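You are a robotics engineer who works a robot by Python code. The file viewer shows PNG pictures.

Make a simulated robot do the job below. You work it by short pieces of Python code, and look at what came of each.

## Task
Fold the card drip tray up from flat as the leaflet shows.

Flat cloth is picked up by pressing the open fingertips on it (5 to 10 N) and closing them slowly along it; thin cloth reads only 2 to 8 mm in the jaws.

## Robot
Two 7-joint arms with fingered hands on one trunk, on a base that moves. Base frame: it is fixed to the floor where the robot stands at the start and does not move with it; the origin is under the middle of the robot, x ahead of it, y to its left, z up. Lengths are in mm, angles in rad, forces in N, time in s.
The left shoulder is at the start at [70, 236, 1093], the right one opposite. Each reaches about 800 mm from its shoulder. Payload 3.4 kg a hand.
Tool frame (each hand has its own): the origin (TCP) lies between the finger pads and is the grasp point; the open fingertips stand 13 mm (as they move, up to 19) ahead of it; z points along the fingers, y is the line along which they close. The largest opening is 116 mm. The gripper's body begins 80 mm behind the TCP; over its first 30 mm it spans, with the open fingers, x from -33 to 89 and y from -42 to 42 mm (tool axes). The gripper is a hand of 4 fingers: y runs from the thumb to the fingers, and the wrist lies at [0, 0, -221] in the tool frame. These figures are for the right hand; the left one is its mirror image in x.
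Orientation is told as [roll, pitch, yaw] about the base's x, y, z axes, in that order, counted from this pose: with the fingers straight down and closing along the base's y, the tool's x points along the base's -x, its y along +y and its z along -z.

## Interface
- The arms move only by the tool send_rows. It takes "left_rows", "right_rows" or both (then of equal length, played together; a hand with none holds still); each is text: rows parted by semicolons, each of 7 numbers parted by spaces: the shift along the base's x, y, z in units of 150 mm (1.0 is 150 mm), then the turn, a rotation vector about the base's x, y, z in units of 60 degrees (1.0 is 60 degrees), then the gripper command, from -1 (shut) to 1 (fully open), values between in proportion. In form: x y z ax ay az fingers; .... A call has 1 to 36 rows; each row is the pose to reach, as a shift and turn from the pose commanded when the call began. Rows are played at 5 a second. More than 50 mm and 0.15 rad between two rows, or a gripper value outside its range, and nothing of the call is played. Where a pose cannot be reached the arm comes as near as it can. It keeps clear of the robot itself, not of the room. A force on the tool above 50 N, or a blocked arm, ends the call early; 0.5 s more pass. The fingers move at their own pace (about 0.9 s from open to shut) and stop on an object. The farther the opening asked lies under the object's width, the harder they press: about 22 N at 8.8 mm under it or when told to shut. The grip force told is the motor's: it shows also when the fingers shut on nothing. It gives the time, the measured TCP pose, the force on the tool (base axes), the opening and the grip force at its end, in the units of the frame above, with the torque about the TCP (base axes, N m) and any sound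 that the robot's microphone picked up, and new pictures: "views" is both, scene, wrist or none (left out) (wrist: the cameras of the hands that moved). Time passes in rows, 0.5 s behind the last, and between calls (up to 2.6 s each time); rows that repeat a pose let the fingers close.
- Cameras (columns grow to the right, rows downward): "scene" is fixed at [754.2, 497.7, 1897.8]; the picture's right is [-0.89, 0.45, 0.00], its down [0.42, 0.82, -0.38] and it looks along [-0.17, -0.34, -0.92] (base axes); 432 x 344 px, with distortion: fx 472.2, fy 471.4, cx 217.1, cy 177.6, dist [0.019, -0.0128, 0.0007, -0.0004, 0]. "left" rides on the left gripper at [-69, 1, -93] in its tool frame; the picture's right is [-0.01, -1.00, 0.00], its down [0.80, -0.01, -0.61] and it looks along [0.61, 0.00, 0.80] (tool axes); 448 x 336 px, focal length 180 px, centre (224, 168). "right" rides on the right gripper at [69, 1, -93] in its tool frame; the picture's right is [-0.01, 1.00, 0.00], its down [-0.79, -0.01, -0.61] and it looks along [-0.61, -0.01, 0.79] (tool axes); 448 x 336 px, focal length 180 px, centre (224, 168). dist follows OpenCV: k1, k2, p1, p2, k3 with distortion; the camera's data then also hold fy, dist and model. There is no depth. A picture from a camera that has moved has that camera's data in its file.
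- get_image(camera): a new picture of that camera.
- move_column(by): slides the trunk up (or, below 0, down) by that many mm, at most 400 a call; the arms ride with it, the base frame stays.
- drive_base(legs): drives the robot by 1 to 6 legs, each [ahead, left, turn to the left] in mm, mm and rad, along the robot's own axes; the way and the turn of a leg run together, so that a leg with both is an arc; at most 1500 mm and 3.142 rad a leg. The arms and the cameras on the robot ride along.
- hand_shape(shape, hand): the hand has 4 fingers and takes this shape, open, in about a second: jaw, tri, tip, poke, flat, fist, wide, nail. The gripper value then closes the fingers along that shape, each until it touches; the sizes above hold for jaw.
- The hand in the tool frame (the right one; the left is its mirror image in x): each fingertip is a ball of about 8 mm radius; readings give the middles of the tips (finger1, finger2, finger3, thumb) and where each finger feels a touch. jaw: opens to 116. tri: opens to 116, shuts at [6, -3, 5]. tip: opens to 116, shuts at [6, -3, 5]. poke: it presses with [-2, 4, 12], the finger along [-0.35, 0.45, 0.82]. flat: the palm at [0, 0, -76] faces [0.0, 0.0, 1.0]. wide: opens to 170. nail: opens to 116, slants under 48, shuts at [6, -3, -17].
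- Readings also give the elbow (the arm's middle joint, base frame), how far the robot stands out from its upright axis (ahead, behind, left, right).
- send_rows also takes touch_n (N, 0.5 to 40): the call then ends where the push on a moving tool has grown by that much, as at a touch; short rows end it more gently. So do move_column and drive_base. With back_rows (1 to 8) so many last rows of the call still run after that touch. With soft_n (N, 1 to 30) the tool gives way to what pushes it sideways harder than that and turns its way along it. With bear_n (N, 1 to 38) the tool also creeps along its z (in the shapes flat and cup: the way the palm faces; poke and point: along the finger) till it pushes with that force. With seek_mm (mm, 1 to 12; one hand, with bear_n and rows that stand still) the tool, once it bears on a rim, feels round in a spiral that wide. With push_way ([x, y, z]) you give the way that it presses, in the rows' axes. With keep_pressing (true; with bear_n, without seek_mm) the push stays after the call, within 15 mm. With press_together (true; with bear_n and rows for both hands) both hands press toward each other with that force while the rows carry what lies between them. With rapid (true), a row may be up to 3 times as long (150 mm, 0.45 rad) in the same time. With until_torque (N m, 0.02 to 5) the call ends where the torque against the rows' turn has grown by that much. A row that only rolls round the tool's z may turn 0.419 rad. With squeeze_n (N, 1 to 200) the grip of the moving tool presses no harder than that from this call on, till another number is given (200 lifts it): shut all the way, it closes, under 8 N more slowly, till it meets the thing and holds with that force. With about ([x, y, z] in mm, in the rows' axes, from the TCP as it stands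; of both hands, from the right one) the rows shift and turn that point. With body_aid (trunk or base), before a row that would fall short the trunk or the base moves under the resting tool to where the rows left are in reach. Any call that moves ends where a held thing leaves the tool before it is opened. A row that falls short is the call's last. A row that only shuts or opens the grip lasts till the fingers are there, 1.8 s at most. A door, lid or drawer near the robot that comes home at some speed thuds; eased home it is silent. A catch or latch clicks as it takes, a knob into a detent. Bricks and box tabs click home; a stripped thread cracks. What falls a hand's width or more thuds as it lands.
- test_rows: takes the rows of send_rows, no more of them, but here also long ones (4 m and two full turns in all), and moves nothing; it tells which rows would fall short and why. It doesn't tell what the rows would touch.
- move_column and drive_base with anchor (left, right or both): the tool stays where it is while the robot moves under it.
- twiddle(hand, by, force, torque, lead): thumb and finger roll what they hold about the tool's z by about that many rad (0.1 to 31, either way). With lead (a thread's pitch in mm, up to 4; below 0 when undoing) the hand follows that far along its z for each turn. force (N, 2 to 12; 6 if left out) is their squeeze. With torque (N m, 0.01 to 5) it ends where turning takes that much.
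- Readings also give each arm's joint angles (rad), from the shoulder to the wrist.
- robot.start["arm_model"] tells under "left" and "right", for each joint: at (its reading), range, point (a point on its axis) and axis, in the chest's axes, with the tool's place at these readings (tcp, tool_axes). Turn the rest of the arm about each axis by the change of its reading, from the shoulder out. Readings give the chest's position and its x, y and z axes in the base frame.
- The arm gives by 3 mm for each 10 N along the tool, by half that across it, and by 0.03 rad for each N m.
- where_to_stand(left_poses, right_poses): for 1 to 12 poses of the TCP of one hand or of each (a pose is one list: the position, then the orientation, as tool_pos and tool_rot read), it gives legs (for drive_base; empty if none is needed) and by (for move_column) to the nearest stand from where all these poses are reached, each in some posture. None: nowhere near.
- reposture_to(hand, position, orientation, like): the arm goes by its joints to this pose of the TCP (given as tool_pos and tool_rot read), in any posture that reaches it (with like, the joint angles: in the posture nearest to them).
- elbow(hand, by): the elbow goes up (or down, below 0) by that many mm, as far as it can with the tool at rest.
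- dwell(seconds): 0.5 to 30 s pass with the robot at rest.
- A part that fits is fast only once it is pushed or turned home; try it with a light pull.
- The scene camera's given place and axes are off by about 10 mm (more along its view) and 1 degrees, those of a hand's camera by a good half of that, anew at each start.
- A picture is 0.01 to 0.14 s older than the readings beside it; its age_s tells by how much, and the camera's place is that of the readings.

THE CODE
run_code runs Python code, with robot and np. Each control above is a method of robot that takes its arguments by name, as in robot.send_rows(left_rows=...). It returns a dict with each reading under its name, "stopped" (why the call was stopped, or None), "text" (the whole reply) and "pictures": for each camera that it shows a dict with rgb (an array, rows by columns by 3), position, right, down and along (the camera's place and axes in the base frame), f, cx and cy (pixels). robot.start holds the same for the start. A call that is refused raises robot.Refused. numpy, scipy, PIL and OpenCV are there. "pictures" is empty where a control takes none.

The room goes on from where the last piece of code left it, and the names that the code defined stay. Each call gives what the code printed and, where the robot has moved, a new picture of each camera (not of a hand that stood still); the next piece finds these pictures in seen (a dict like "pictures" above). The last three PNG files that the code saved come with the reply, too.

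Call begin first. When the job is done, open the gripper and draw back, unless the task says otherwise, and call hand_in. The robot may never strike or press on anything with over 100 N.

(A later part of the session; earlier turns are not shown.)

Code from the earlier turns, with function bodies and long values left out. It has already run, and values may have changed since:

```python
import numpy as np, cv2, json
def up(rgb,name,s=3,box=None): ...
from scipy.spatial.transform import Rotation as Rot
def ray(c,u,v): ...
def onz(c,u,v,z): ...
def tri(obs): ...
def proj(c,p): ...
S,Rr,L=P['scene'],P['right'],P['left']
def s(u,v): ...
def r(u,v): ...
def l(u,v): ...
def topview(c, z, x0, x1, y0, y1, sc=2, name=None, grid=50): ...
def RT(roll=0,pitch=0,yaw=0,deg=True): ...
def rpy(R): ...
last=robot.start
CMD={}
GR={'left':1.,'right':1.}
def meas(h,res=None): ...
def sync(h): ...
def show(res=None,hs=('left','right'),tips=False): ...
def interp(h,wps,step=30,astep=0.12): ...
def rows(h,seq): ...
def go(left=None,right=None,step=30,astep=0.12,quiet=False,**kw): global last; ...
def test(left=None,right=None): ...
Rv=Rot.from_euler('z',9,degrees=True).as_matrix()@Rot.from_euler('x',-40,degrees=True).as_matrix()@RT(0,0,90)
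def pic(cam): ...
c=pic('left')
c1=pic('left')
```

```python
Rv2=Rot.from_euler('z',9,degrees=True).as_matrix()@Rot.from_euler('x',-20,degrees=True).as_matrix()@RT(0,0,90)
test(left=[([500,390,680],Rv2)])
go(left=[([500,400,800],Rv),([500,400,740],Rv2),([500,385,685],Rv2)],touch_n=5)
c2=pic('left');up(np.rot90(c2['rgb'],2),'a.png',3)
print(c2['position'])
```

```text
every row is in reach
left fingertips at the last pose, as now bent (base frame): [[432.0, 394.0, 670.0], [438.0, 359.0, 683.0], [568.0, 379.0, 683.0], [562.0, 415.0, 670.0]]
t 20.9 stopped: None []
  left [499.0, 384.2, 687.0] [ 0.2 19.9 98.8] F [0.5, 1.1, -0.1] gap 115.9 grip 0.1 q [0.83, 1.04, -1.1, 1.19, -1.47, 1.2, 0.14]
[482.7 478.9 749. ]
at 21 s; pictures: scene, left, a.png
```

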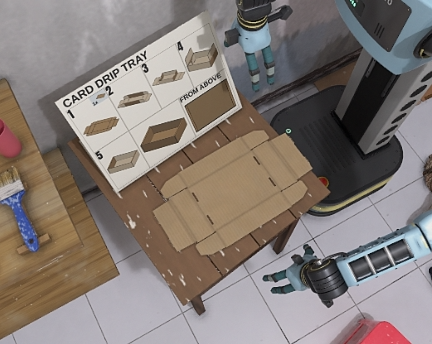

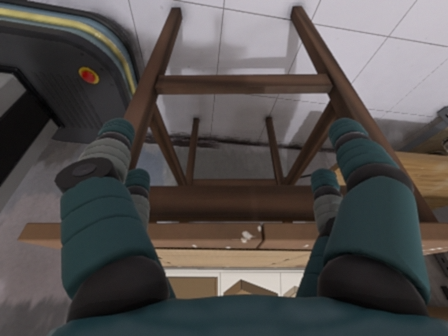

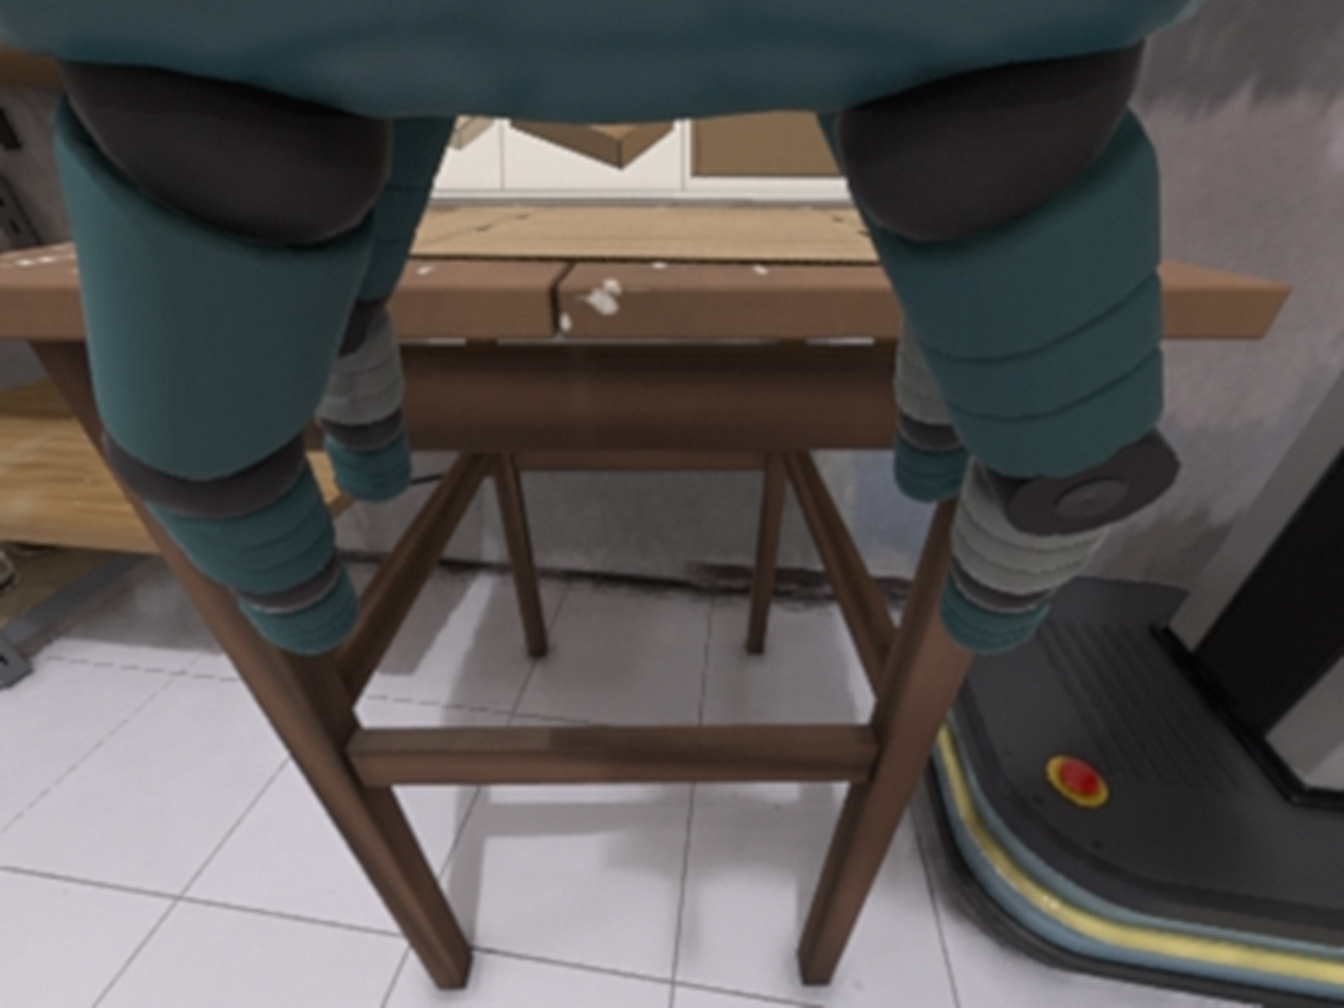

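```python
go(left=[([500,400,760],Rv2),([500,350,900],Rv2),([500,200,900],RT(0,0,90))])
def shape(h,s_):
    global last
    last=robot.hand_shape(shape=s_,hand=h);GR[h]=1.;print(s_,last[h+'_fingertips'],last[h+'_finger_gap'])
def grip(h,g,n=3,**kw):
    go(**{h:[(None,None,g,1),(None,None,g,n)]},quiet=True,**kw);print(h,g,last[h+'_fingertips'],'gap',last[h+'_finger_gap'],'grip',last[h+'_grip_force'])
shape('left','nail')
ims=[]
for g in (1,0.3,-0.2,-0.6,-1):
    grip('left',g)
    if g in(0.3,-0.2,-0.6,-1): ims.append(np.hstack([pic('left')['rgb'],pic('right')['rgb']]))
up(np.vstack(ims),'a.png',1.5)
```

```text
t 24.1 stopped: None []
  left [498.5, 197.6, 903.5] [ 0.2 -0.1 89.9] F [-0.1, -0.3, 0.7] gap 115.9 grip 0.1 q [1.33, 0.75, -1.16, 1.68, -1.73, 1.83, 0.87]
nail [[-19.2, 66.1, 4.9], [19.4, 67.3, 4.5], [18.9, -66.4, 4.7], [-19.3, -65.5, 5.2]] 115.9
left 1 [[-19.2, 66.1, 4.9], [19.4, 67.3, 4.5], [18.9, -66.4, 4.7], [-19.3, -65.5, 5.2]] gap 115.9 grip 0.1
left 0.3 [[-18.3, 45.4, 5.4], [19.0, 45.0, 4.4], [19.0, -45.2, 5.1], [-19.3, -46.2, 4.6]] gap 76.8 grip 0.0
left -0.2 [[-19.4, 28.2, -13.7], [17.9, 28.1, -14.2], [18.9, -28.7, -14.0], [-20.1, -28.1, -13.4]] gap 46.0 grip 0.0
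left -0.6 [[-19.2, 18.8, -17.7], [18.8, 18.7, -18.6], [17.9, -19.2, -17.5], [-19.0, -19.8, -18.1]] gap 22.6 grip 0.1
left -1 [[-19.4, 4.8, -17.8], [19.2, 5.0, -18.2], [19.0, -4.6, -19.2], [-19.1, -4.3, -19.3]] gap 0.0 grip 21.8
at 33 s; pictures: scene, left
```

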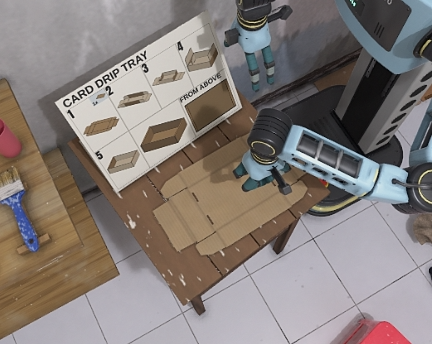

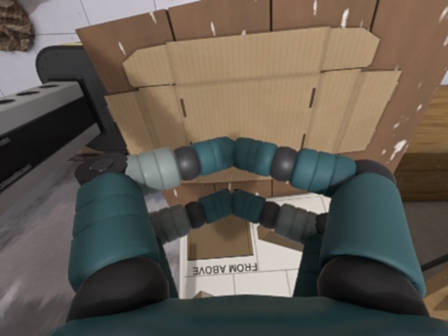

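View /workdir/runs/start0/a.png

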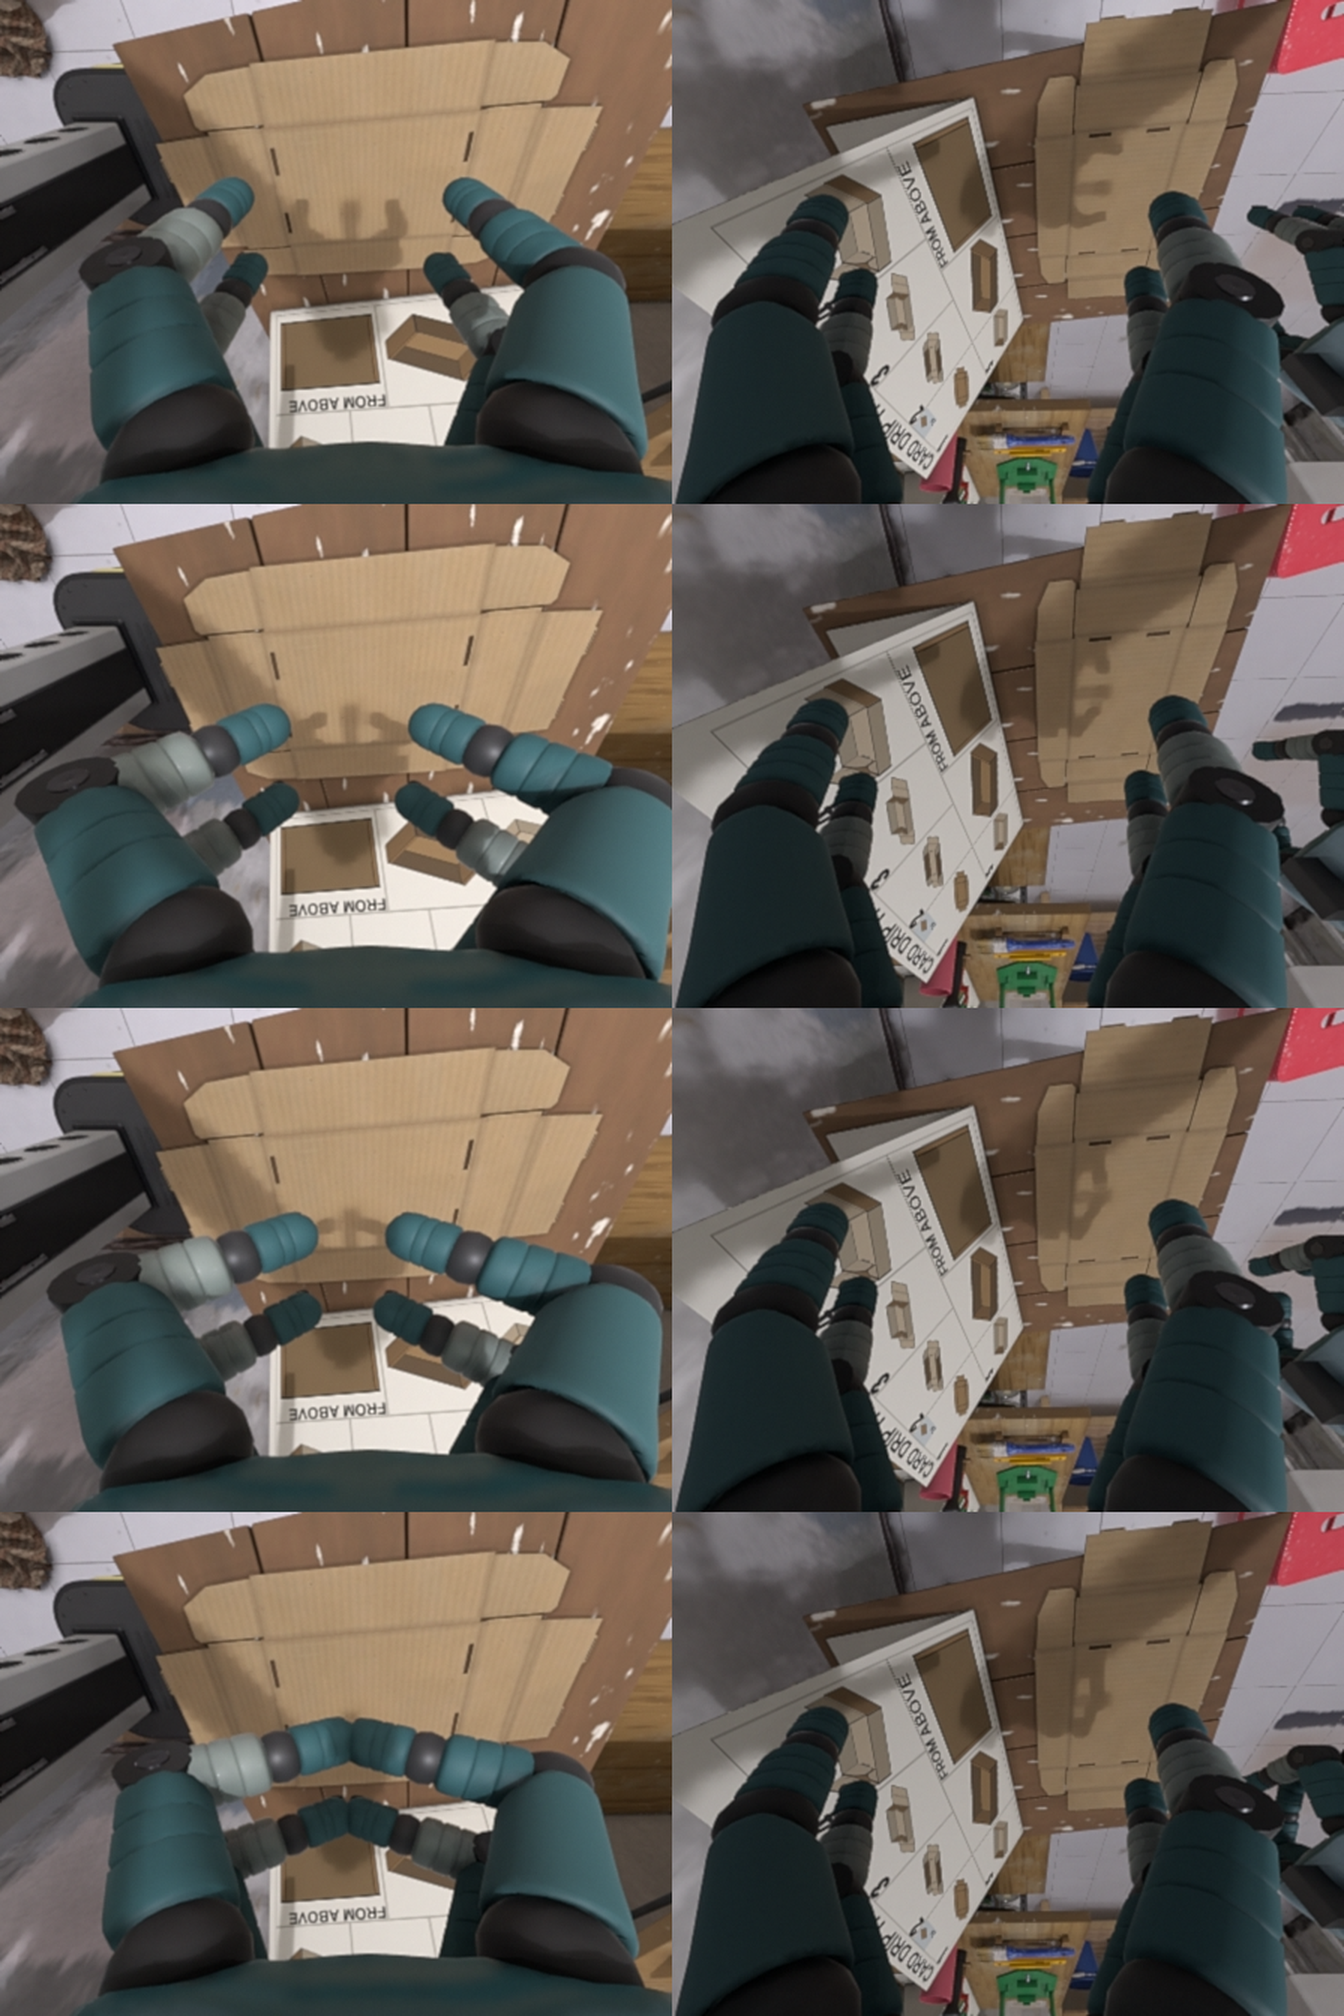

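```python
def r180(c,u,v,s=3): return (c,448-u/s-.5,336-v/s-.5)
for n,(u,v) in dict(nl=(818,982),fl=(447,987),nr=(757,653),fr=(537,656)).items():
    print(n,onz(*r180(c2,u,v),0))
print('stool',onz(*l(370,272),300),onz(*l(450,160),0),onz(*l(515,295),0))
print('table corner nl',tri([r180(c2,1290,290),l(753,443)]))
print('estop',tri([r180(c2,1078,778),(seen['scene'],325,181)]))
for z in (150,200,250):
    print(z,[onz(S,u,v,z) for u,v in ((271,120),(283,102),(310,212),(325,214),(400,172),(404,150))])
shape('left','wide')
ims=[]
for g in (1,0.7,0.4,-1):
    grip('left',g)
    if g in(1,-1): ims.append(pic('left')['rgb'])
shape('left','poke');ims.append(pic('left')['rgb'])
shape('left','flat');ims.append(pic('left')['rgb'])
shape('left','fist');ims.append(pic('left')['rgb'])
shape('left','jaw')
for g in (1,0.5,0,-0.5,-1): grip('left',g)
ims.append(pic('left')['rgb'])
up(np.vstack([np.hstack(ims[:3]),np.hstack(ims[3:])]),'b.png',1.2)
```

```text
nl [356.5 243.4   0. ]
fl [747.8 313.4   0. ]
nr [ 435.8 -207.3    0. ]
fr [ 820.3 -134.3    0. ]
stool [326.5 718.9 300. ] [426.6 686.2   0. ] [210.1 615.4   0. ]
table corner nl (array([312. , 257.5, 711.8]), [1.6, 1.6])
estop (array([ 59.6,  54.5, 143.7]), [12.3, 12.3])
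150 [array([ 106.5, -278.1,  150. ]), array([  17.5, -331.7,  150. ]), array([171.6, 146.3, 150. ]), array([124. , 179.5, 150. ]), array([-238.2,  164. ,  150. ]), array([-310. ,   90.4,  150. ])]
200 [array([ 125. , -255.9,  200. ]), array([  38.5, -307.9,  200. ]), array([188.3, 156.3, 200. ]), array([142.1, 188.6, 200. ]), array([-209.8,  173.6,  200. ]), array([-279.6,  102.1,  200. ])]
250 [array([ 143.6, -233.7,  250. ]), array([  59.6, -284.2,  250. ]), array([205. , 166.4, 250. ]), array([160.1, 197.7, 250. ]), array([-181.4,  183.1,  250. ]), array([-249.1,  113.7,  250. ])]
wide [[-19.6, 87.5, -7.7], [19.2, 87.9, -7.5], [19.0, -88.1, -7.8], [-17.6, -90.3, -9.7]] 162.9
left 1 [[-18.9, 94.4, -12.7], [18.6, 93.7, -12.5], [19.1, -91.8, -11.7], [-17.4, -92.0, -11.9]] gap 167.0 grip 0.0
left 0.7 [[-19.5, 80.2, -4.2], [18.7, 81.0, -3.6], [19.1, -80.0, -4.3], [-17.4, -80.3, -4.5]] gap 144.6 grip 0.0
left 0.4 [[-18.2, 67.4, 4.0], [18.9, 67.5, 3.0], [18.9, -67.9, 3.9], [-17.6, -67.5, 4.4]] gap 117.9 grip 0.0
left -1 [[-19.1, 6.9, 5.3], [18.9, 4.2, 4.1], [18.9, -6.1, 3.7], [-19.4, -2.5, 4.5]] gap 0.1 grip 22.0
poke [[-18.6, 12.2, -18.2], [18.8, 10.4, -17.5], [18.9, -10.9, -19.3], [-1.8, 2.0, 6.4]] 0.1
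flat [[-18.7, 19.1, 13.8], [19.3, 11.3, 12.8], [18.3, -10.9, 13.8], [-9.8, 18.1, 2.3]] 0.1
fist [[-19.2, -13.7, 2.0], [19.4, 3.7, 10.7], [18.6, -3.9, 10.1], [-8.5, -2.0, 6.6]] 0.1
jaw [[-19.7, 50.2, 9.1], [19.5, 54.3, 7.7], [18.9, -50.4, 9.5], [-17.2, -62.0, 5.1]] 113.8
left 1 [[-18.7, 65.7, 4.6], [19.6, 65.6, 4.6], [18.6, -66.5, 4.9], [-18.4, -66.8, 5.3]] gap 115.7 grip 0.1
left 0.5 [[-19.4, 51.1, 5.0], [18.4, 49.9, 5.0], [18.9, -51.5, 4.9], [-18.4, -51.6, 4.6]] gap 87.4 grip 0.0
left 0 [[-18.4, 37.9, 4.4], [18.8, 37.2, 5.5], [19.8, -37.1, 4.9], [-18.9, -37.3, 5.1]] gap 57.7 grip 0.1
left -0.5 [[-18.5, 21.9, 4.6], [20.3, 22.1, 4.0], [18.8, -22.1, 4.3], [-18.8, -22.4, 3.8]] gap 29.5 grip 0.0
left -1 [[-19.5, 6.0, 4.8], [19.7, 3.3, 4.2], [19.1, -5.7, 4.2], [-19.1, -4.3, 4.0]] gap 0.0 grip 22.0
at 56 s; pictures: scene, b.png
```

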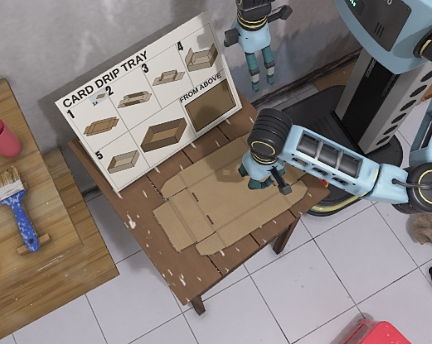

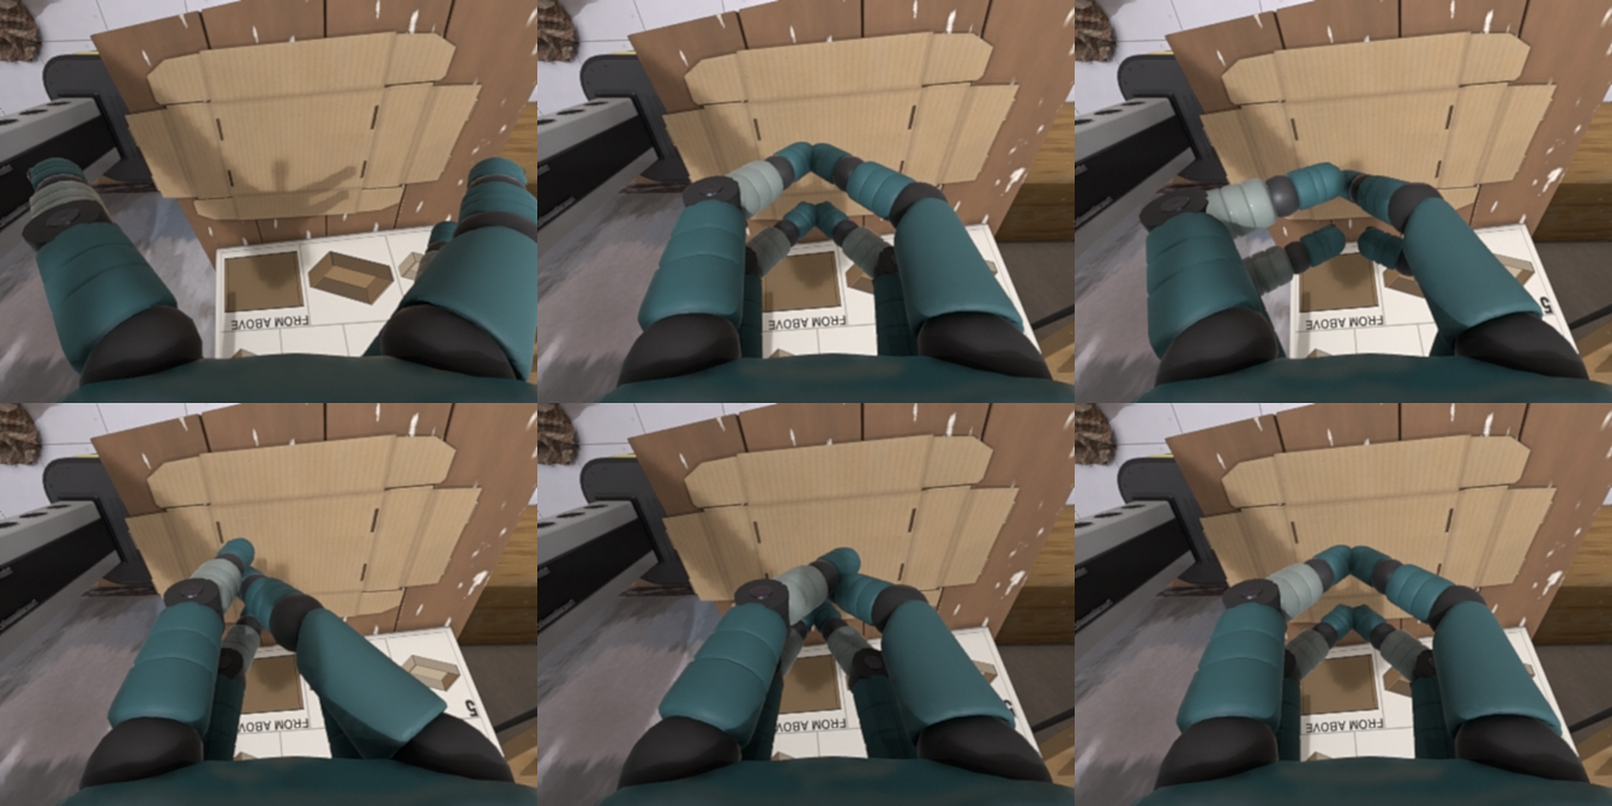

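```python
print('rag',[onz(*l(u,v),0) for u,v in ((510,555),(620,455),(725,550),(600,595),(520,440))])
topview(L,0,-900,700,-500,1100,0.6,'a.png',grid=100)
topview(S,0,-700,900,-500,1100,0.6,'b.png',grid=100)
topview(S,150,-700,900,-500,1100,0.6,'c.png',grid=100)
print(last['stands out'])
```

```text
rag [array([-460.7,  742.1,    0. ]), array([-146.1,  434.2,    0. ]), array([-438.6,  172.8,    0. ]), array([-612.2,  514.7,    0. ]), array([-108.1,  657.9,    0. ])]
[549.0, 263.0, 479.0, 361.0]
at 56 s; pictures: a.png, b.png, c.png
```

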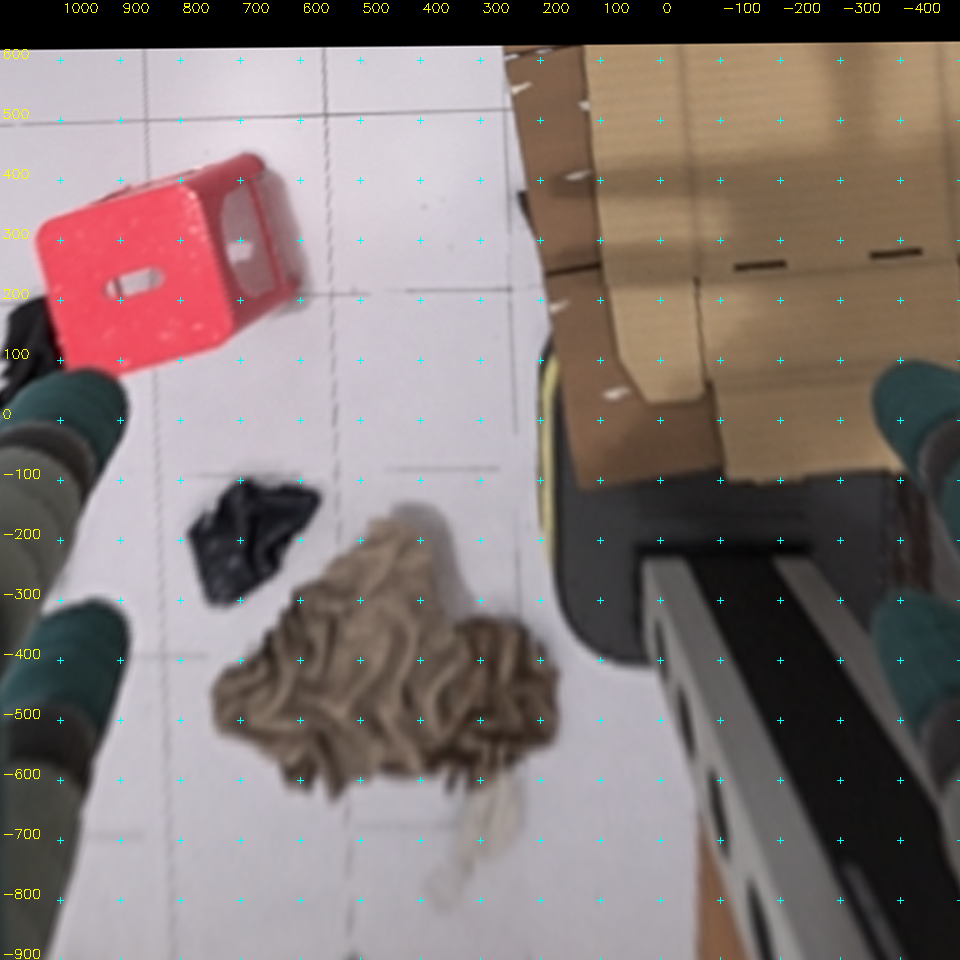

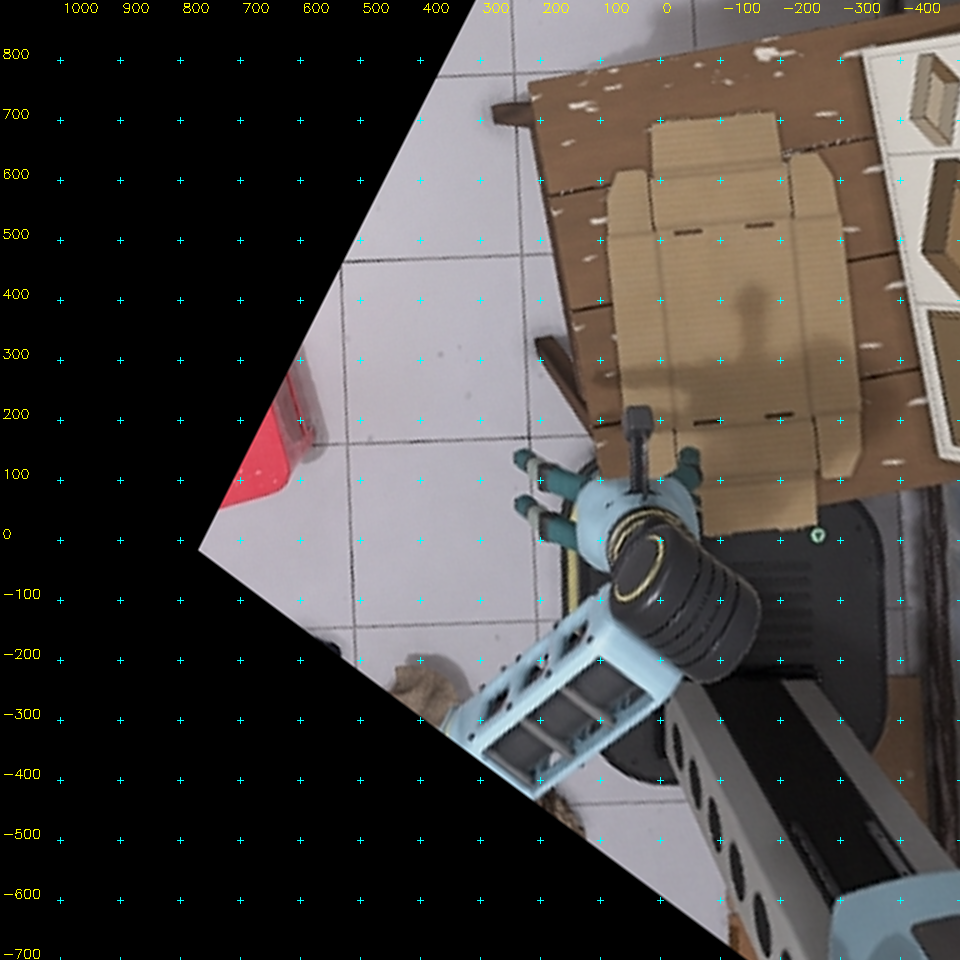

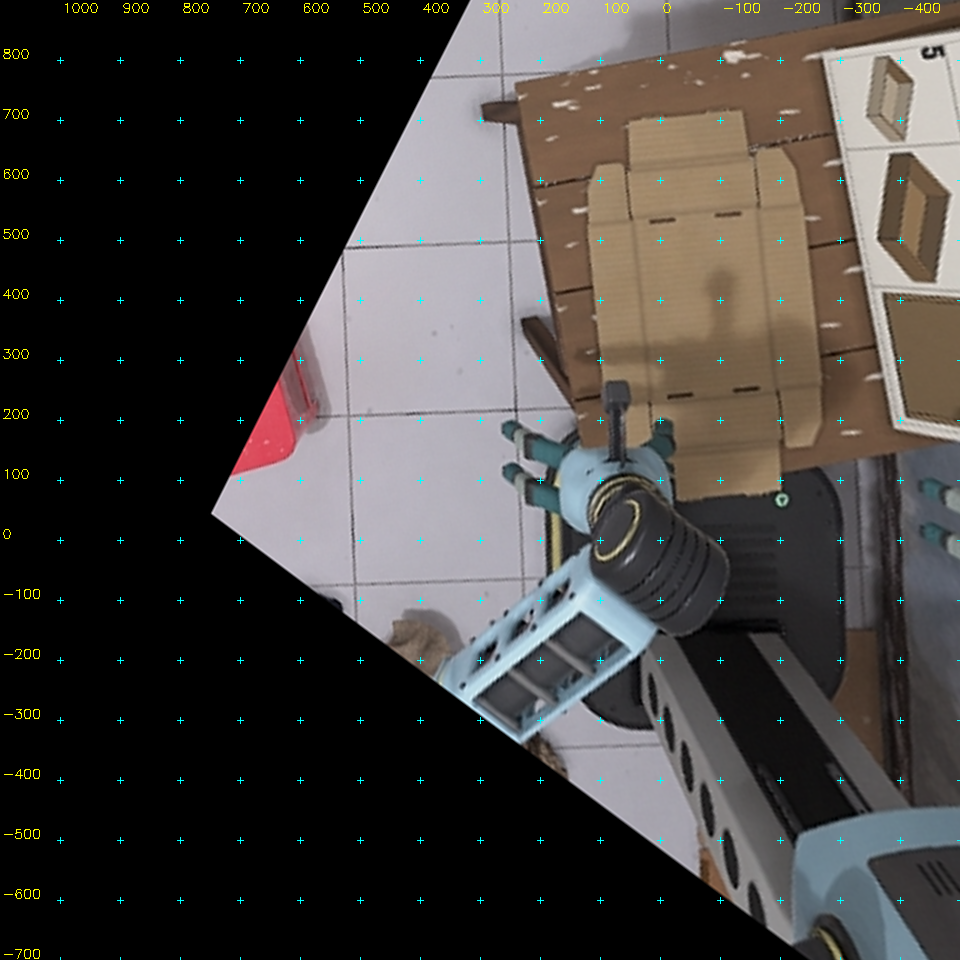

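```python
topview(c2,20,-300,900,-500,600,0.8,'a.png',grid=100)
topview(c2,150,-300,900,-500,600,0.8,'b.png',grid=100)
```

```text
at 56 s; pictures: a.png, b.png
```

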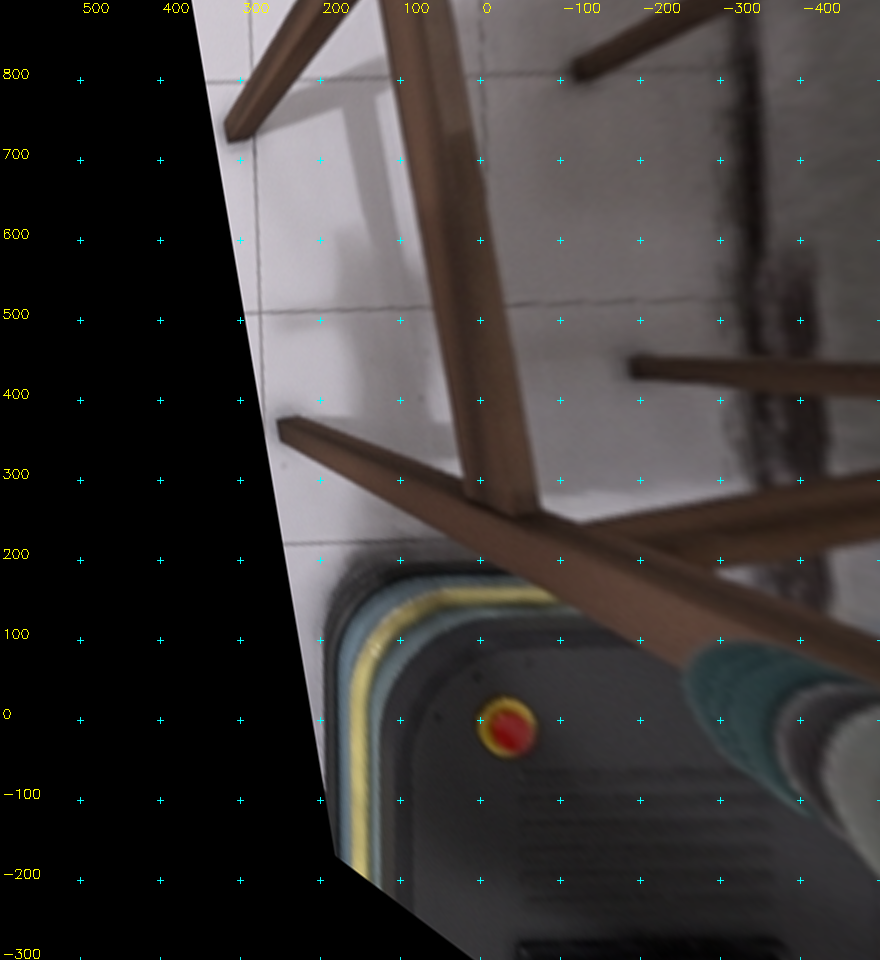

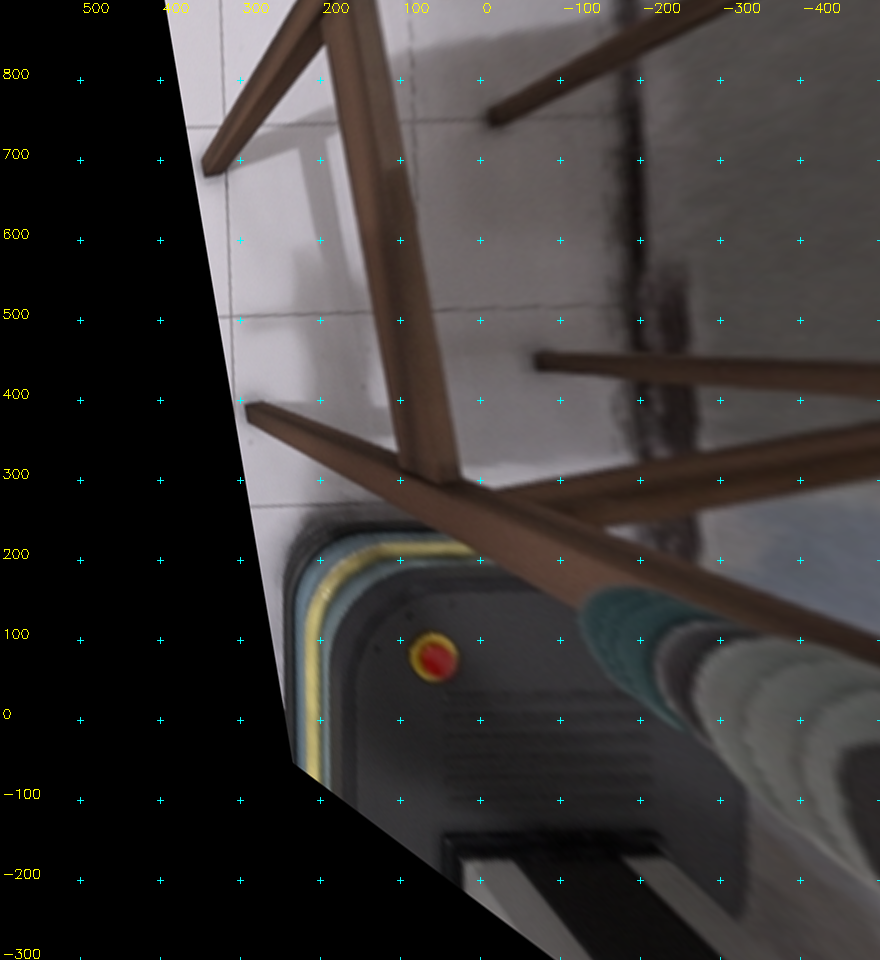

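```python
last=robot.drive_base(legs=[[75,130,0]]);print(last['text']);sync('left');sync('right')
AM=robot.start['arm_model']
def fk(h,q,res=None):
    res=res or last;m=AM[h]
    Rc=np.array(res['chest axes']).T;pc=np.array(res['chest position'])
    R=np.eye(3);t=np.zeros(3);pts=[]
    for i in range(7):
        p=np.array(m['point'][i]);a=np.array(m['axis'][i]);a=a/np.linalg.norm(a)
        pts.append(R@p+t)
        Ri=Rot.from_rotvec(a*(q[i]-m['at'][i])).as_matrix()
        t=R@(p-Ri@p)+t;R=R@Ri
    tcp=R@np.array(m['tcp'])+t;Rt=R@np.array(m['tool_axes']).T
    return Rc@tcp+pc,Rc@Rt,np.array(pts)@Rc.T+pc
for h in('left','right'):
    p,R,pts=fk(h,last[h+'_joint angles']);print(p,np.degrees(rpy(R)),pts[3],pts[5])
```

```text
time_s: 57.5
left_tool_pos: [575.4, 327.9, 901.3]
left_tool_rot: [0.003, 0.002, 1.569]
left_contact_force: [1.3, -0.3, 0.1]
left_wrist_torque: [0.0, 0.01, -0.01]
left_finger_gap: 0.0
left_grip_force: 21.7
left_shape: jaw
left_fingertips: [[-19.5, 6.0, 4.8], [19.7, 3.3, 4.2], [19.1, -5.7, 4.2], [-19.1, -4.3, 4.0]]
left_joint angles: [1.328, 0.752, -1.161, 1.676, -1.726, 1.827, 0.867]
left_elbow: [359.9, 534.6, 1054.0]
right_tool_pos: [486.8, 103.0, 1004.0]
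right_tool_rot: [-0.003, 0.003, 0.0]
right_contact_force: [-0.5, -0.5, 0.6]
right_wrist_torque: [-0.02, 0.02, 0.05]
right_finger_gap: 115.7
right_grip_force: 0.0
right_shape: jaw
right_fingertips: [[19.2, 66.5, 4.0], [-18.6, 66.7, 4.2], [-18.8, -65.9, 4.9], [19.0, -65.9, 5.4]]
right_joint angles: [1.536, 0.311, -1.126, 1.733, -1.532, 2.007, 2.995]
right_elbow: [414.0, -166.8, 1098.5]
trunk travel left (down, up): [-601.0, 339.0]
robot x, y, heading: [71.9, 128.6, 0.0]
stands out: [550.0, 263.0, 480.0, 360.0]
chest position: [79.3, 131.1, 1095.1]
chest axes: [[1.0, -0.0018, -0.0036], [0.0018, 1.0, -0.0017], [0.0036, 0.0017, 1.0]]
[572.6 326.2 904.6] [ 0.1  0.  89.9] [ 361.   533.1 1053.5] [ 572.8  326.3 1126. ]
[ 483.4  101.2 1005. ] [-0.2  0.1 -0.2] [ 414.3 -165.8 1098.1] [ 483.7  101.9 1226.4]
at 57 s; pictures: scene, right, left
```

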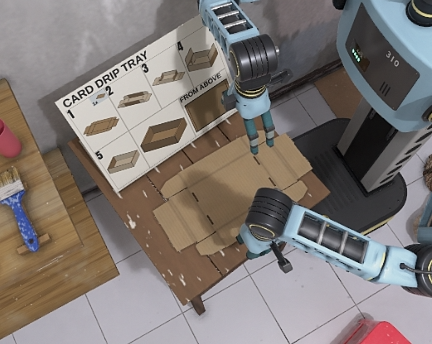

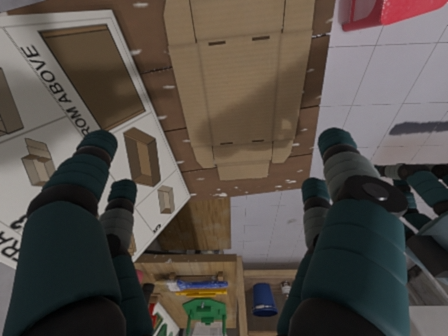

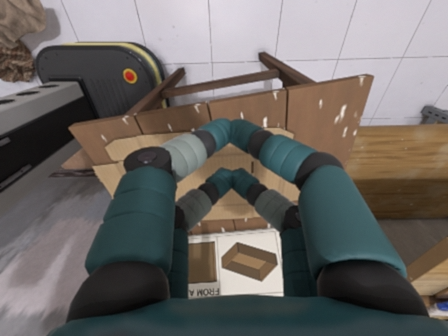

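```python
last=robot.move_column(by=60);sync('left');sync('right')
def elb():
    print('elbows',last['left_elbow'],last['right_elbow'],'chest',last['chest position'])
VIEWS=[]
def snap(h):
    r_=robot.get_image(camera=h);c=r_['pictures'][h]
    if h!='scene':
        c=dict(c);c['tp'],c['tR']=meas(h,r_ if h+'_tool_pos' in r_ else None)
    c['cam']=h
    return c
go(left=[([480,400,950],RT(0,0,90),1)],right=[([480,90,950],RT(0,0,0))]);elb()
VIEWS.append(snap('right'))
go(right=[([500,60,880],RT(0,0,90))]);elb()
VIEWS.append(snap('right'))
go(right=[([520,110,880],RT(0,0,180))]);elb()
VIEWS.append(snap('right'))
up(np.hstack([v['rgb'] for v in VIEWS]),'a.png',1.3)
```

```text
t 61.1 stopped: None []
  left [478.4, 398.0, 949.3] [ 0.2  0.1 89.9] F [1.3, 0.8, -0.1] gap 116.0 grip 0.1 q [1.17, 1.2, -1.09, 2.13, -1.63, 1.74, 0.88]
  right [480.8, 90.6, 950.6] [-0.1  0.1  0. ] F [-0.8, 0.1, -0.4] gap 115.7 grip 0.1 q [1.54, 0.47, -1.49, 1.89, -1.58, 1.64, 2.99]
elbows [263.9, 613.0, 1124.4] [400.4, -204.5, 1151.9] chest [78.2, 131.2, 1159.2]
t 64.4 stopped: None []
  right [498.6, 60.5, 881.8] [ 0.1  0.1 90. ] F [0.1, 0.1, -0.8] gap 115.7 grip 0.1 q [1.44, 0.55, -1.6, 1.86, -1.7, 1.51, 1.31]
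elbows [263.9, 613.0, 1124.4] [392.1, -225.8, 1127.5] chest [78.1, 131.1, 1159.2]
t 68.0 stopped: None []
  right [517.2, 110.2, 881.8] [ -0.1   0.1 180. ] F [0.8, 0.0, -0.9] gap 115.7 grip 0.1 q [1.5, 0.36, -1.64, 1.66, -1.65, 1.48, -0.26]
elbows [263.1, 613.2, 1123.2] [410.3, -176.3, 1135.6] chest [78.6, 129.8, 1157.1]
at 68 s; pictures: scene, right, left, a.png
```

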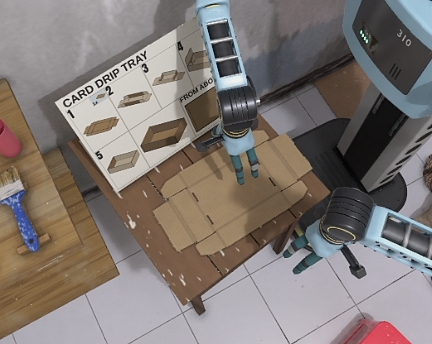

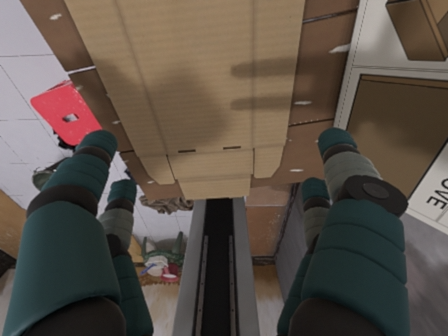

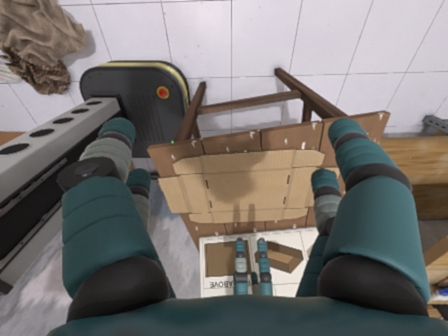

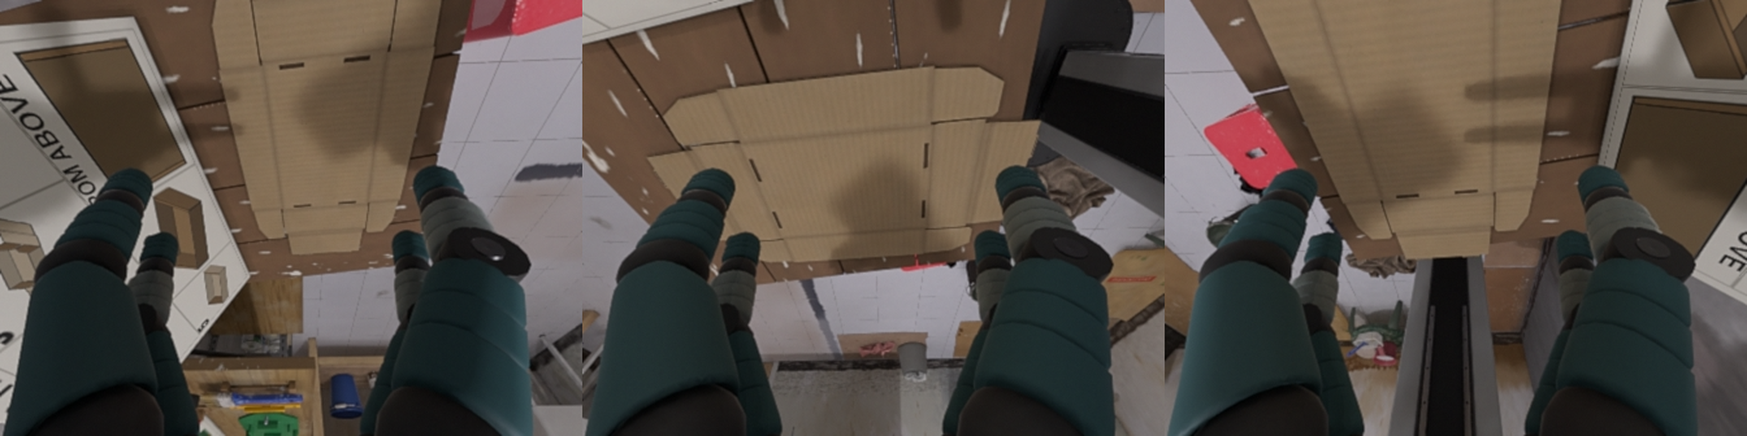

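```python
go(right=[([590,110,850],RT(0,0,180))],quiet=True);VIEWS.append(snap('right'))
go(right=[([530,130,830],RT(0,0,90))],quiet=True);VIEWS.append(snap('right'))
go(right=[([470,110,840],RT(0,0,20))],quiet=True);VIEWS.append(snap('right'))
go(right=[([440,20,930],RT(0,0,90)),([380,-20,960],RT(0,0,170))]);elb()
go(left=[([530,220,880],RT(0,0,90))],quiet=True);VIEWS.append(snap('left'))
go(left=[([530,150,830],RT(0,0,90))],quiet=True);VIEWS.append(snap('left'))
go(left=[([590,160,850],RT(0,0,0))],quiet=True);VIEWS.append(snap('left'))
go(left=[([540,200,850],RT(0,0,-60))],quiet=True);VIEWS.append(snap('left'))
go(left=[([540,230,850],RT(0,0,30)),([480,200,850],RT(0,0,160))]);VIEWS.append(snap('left'))
go(left=[([540,250,850],RT(0,0,10))])
up(np.vstack([np.hstack([v['rgb'] for v in VIEWS[3:7]]),np.hstack([v['rgb'] for v in VIEWS[7:11]])]),'a.png',1.1)
```

```text
t 80.6 stopped: None []
  right [378.0, -19.8, 960.8] [ -0.2   0.1 170.1] F [-0.6, -0.3, -0.2] gap 115.7 grip 0.1 q [1.52, 0.99, -1.43, 2.47, -1.52, 1.65, 0.08]
elbows [261.6, 610.5, 1123.1] [318.2, -318.0, 1159.3] chest [78.0, 131.7, 1161.0]
t 97.0 stopped: None []
  left [478.3, 201.5, 851.7] [ -0.3  -0.2 160. ] F [0.5, 0.0, 0.0] gap 116.0 grip 0.1 q [1.0, 0.53, -1.24, 1.92, -2.03, 1.75, 2.49]
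t 101.9 stopped: None []
  left [538.6, 250.5, 850.5] [0.2 0.3 9.8] F [-0.7, -0.6, 0.0] gap 116.0 grip 0.0 q [1.24, 0.64, -1.43, 1.73, -1.84, 1.55, -0.32]
at 102 s; pictures: scene, right, left, a.png
```

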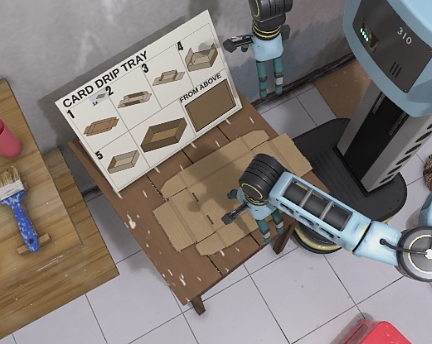

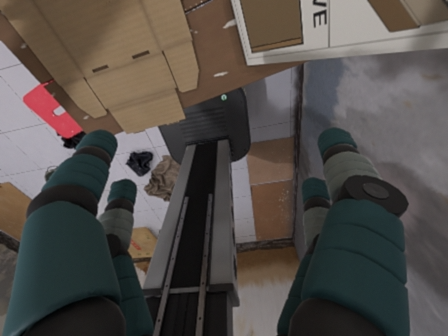

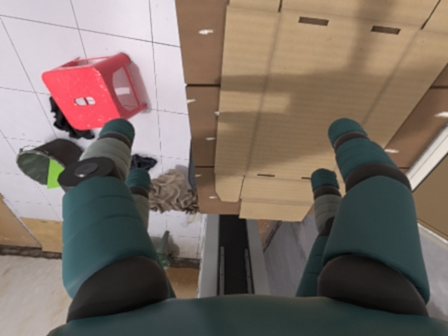

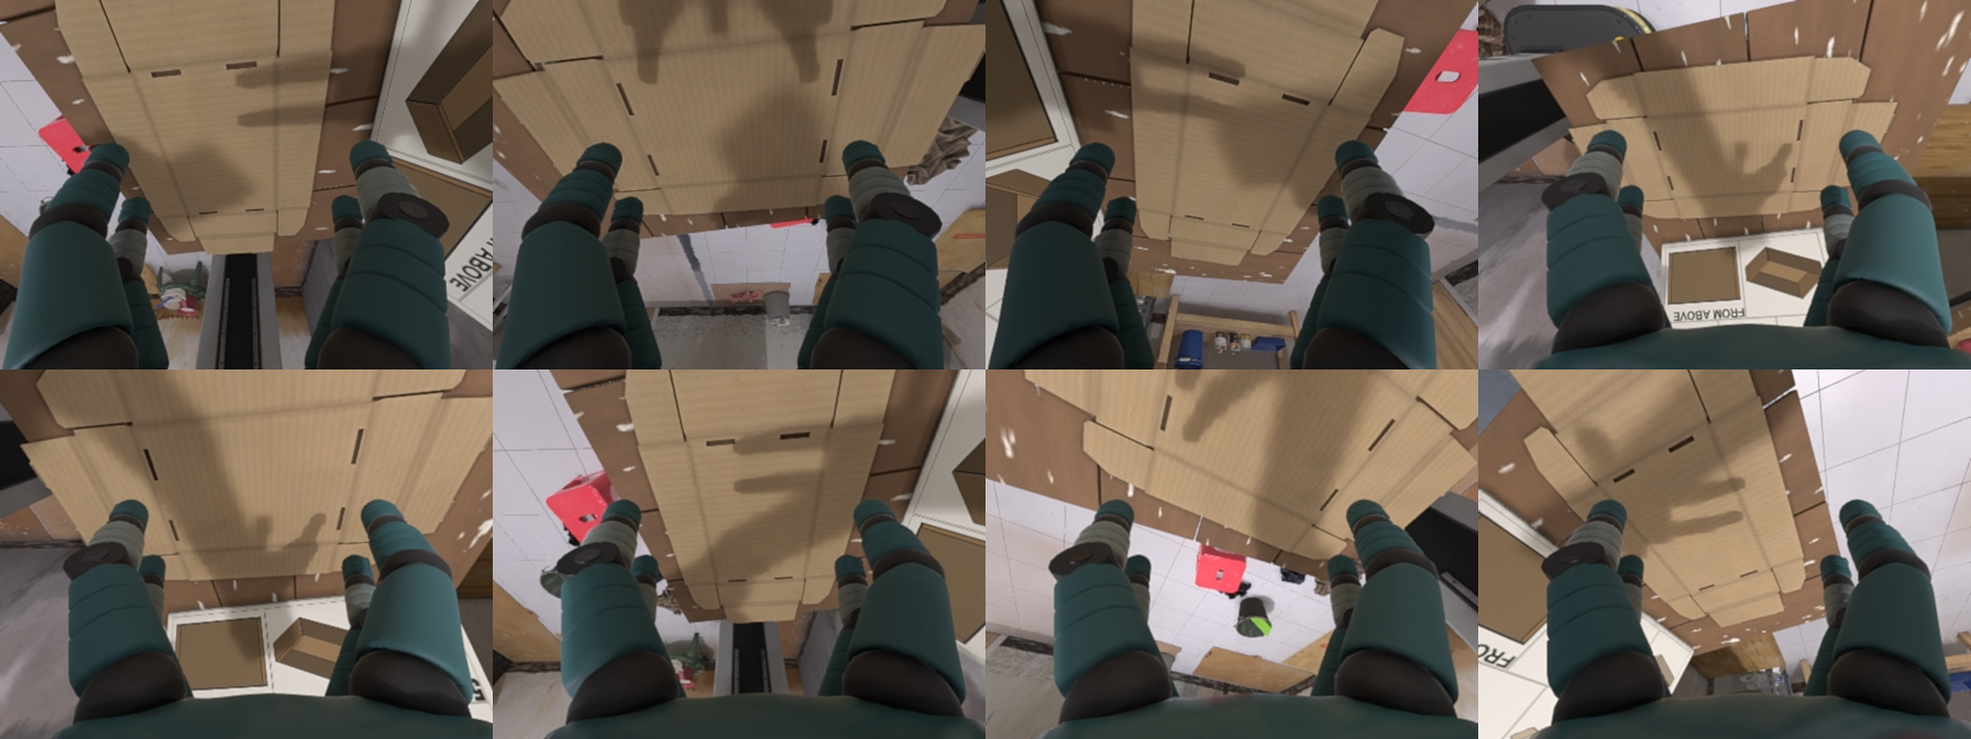

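```python
go(left=[([530,140,770],RT(0,0,0),-1),(None,None,-1,4)])
go(left=[([530,140,715],None)],step=3,touch_n=2.5)
show(tips=True,hs=['left']);print(last['text'])
p=CMD['left'][0]
go(left=[(None,None,-1,5)])
go(left=[(p+[0,0,60],None),([540,250,850],RT(0,0,10),1)])
```

```text
t 104.3 stopped: None []
  left [529.6, 140.8, 768.4] [-0.1 -0.1  0.1] F [-0.4, 0.1, 0.2] gap 41.1 grip 0.2 q [1.14, 0.26, -1.55, 1.43, -1.98, 1.42, -0.38]
t 107.9 stopped: stopped in row 15 (left hand): the force on the tool changed by as much as was asked; the commanded pose now lies on the row's line, as far along as the tool got []
  left [529.1, 140.7, 735.5] [ 0.  -0.1  0.1] F [0.4, -1.1, 0.0] gap 0.0 grip 21.9 q [1.09, 0.23, -1.58, 1.35, -2.01, 1.35, -0.4]
t 107.9 stopped: stopped in row 15 (left hand): the force on the tool changed by as much as was asked; the commanded pose now lies on the row's line, as far along as the tool got []
  left [529.1, 140.7, 735.5] [ 0.  -0.1  0.1] F [0.4, -1.1, 0.0] gap 0.0 grip 21.9 q [1.09, 0.23, -1.58, 1.35, -2.01, 1.35, -0.4]
   tips [[-19.1, 5.3, 4.7], [19.3, 5.4, 4.3], [18.5, -3.7, 4.8], [-19.6, -2.9, 3.1]]
time_s: 107.9
left_tool_pos: [529.1, 140.7, 735.5]
left_tool_rot: [0.0, -0.001, 0.002]
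left_contact_force: [0.4, -1.1, 0.0]
left_wrist_torque: [-0.01, 0.01, 0.01]
left_finger_gap: 0.0
left_grip_force: 21.9
left_shape: jaw
left_fingertips: [[-19.1, 5.3, 4.7], [19.3, 5.4, 4.3], [18.5, -3.7, 4.8], [-19.6, -2.9, 3.1]]
left_joint angles: [1.091, 0.232, -1.585, 1.347, -2.009, 1.351, -0.401]
left_elbow: [389.0, 399.5, 1031.5]
right_tool_pos: [378.7, -21.4, 961.4]
right_tool_rot: [-0.005, 0.002, 2.967]
right_contact_force: [-0.8, -0.5, -0.6]
right_wrist_torque: [0.01, 0.01, -0.01]
right_finger_gap: 115.7
right_grip_force: 0.1
right_shape: jaw
right_fingertips: [[19.2, 66.5, 4.0], [-18.6, 66.7, 4.2], [-18.8, -65.9, 4.9], [19.0, -65.9, 5.4]]
right_joint angles: [1.522, 0.99, -1.433, 2.471, -1.515, 1.649, 0.086]
right_elbow: [315.9, -320.8, 1156.5]
left joints allow a turn about the tool's z of: [2.618, -3.84]
trunk travel left (down, up): [-668.0, 272.0]
robot x, y, heading: [72.0, 128.7, 0.0]
stands out: [549.0, 263.0, 332.0, 514.0]
chest position: [79.0, 129.0, 1161.6]
chest axes: [[1.0, -0.002, -0.0027], [0.002, 1.0, 0.0008], [0.0027, -0.0008, 1.0]]
stopped in row 15 (left hand): the force on the tool changed by as much as was asked; the commanded pose now lies on the row's line, as far along as the tool got
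t 108.9 stopped: None []
  left [529.1, 140.8, 735.6] [-0.1 -0.1  0.1] F [0.6, -0.4, -0.2] gap 0.0 grip 21.6 q [1.09, 0.23, -1.58, 1.35, -2.01, 1.35, -0.4]
t 110.9 stopped: None []
  left [542.5, 249.5, 848.7] [-0.1  0.1  9.6] F [0.8, 0.8, 0.3] gap 112.5 grip 0.0 q [1.24, 0.63, -1.44, 1.72, -1.84, 1.54, -0.32]
at 111 s; pictures: scene, left
```

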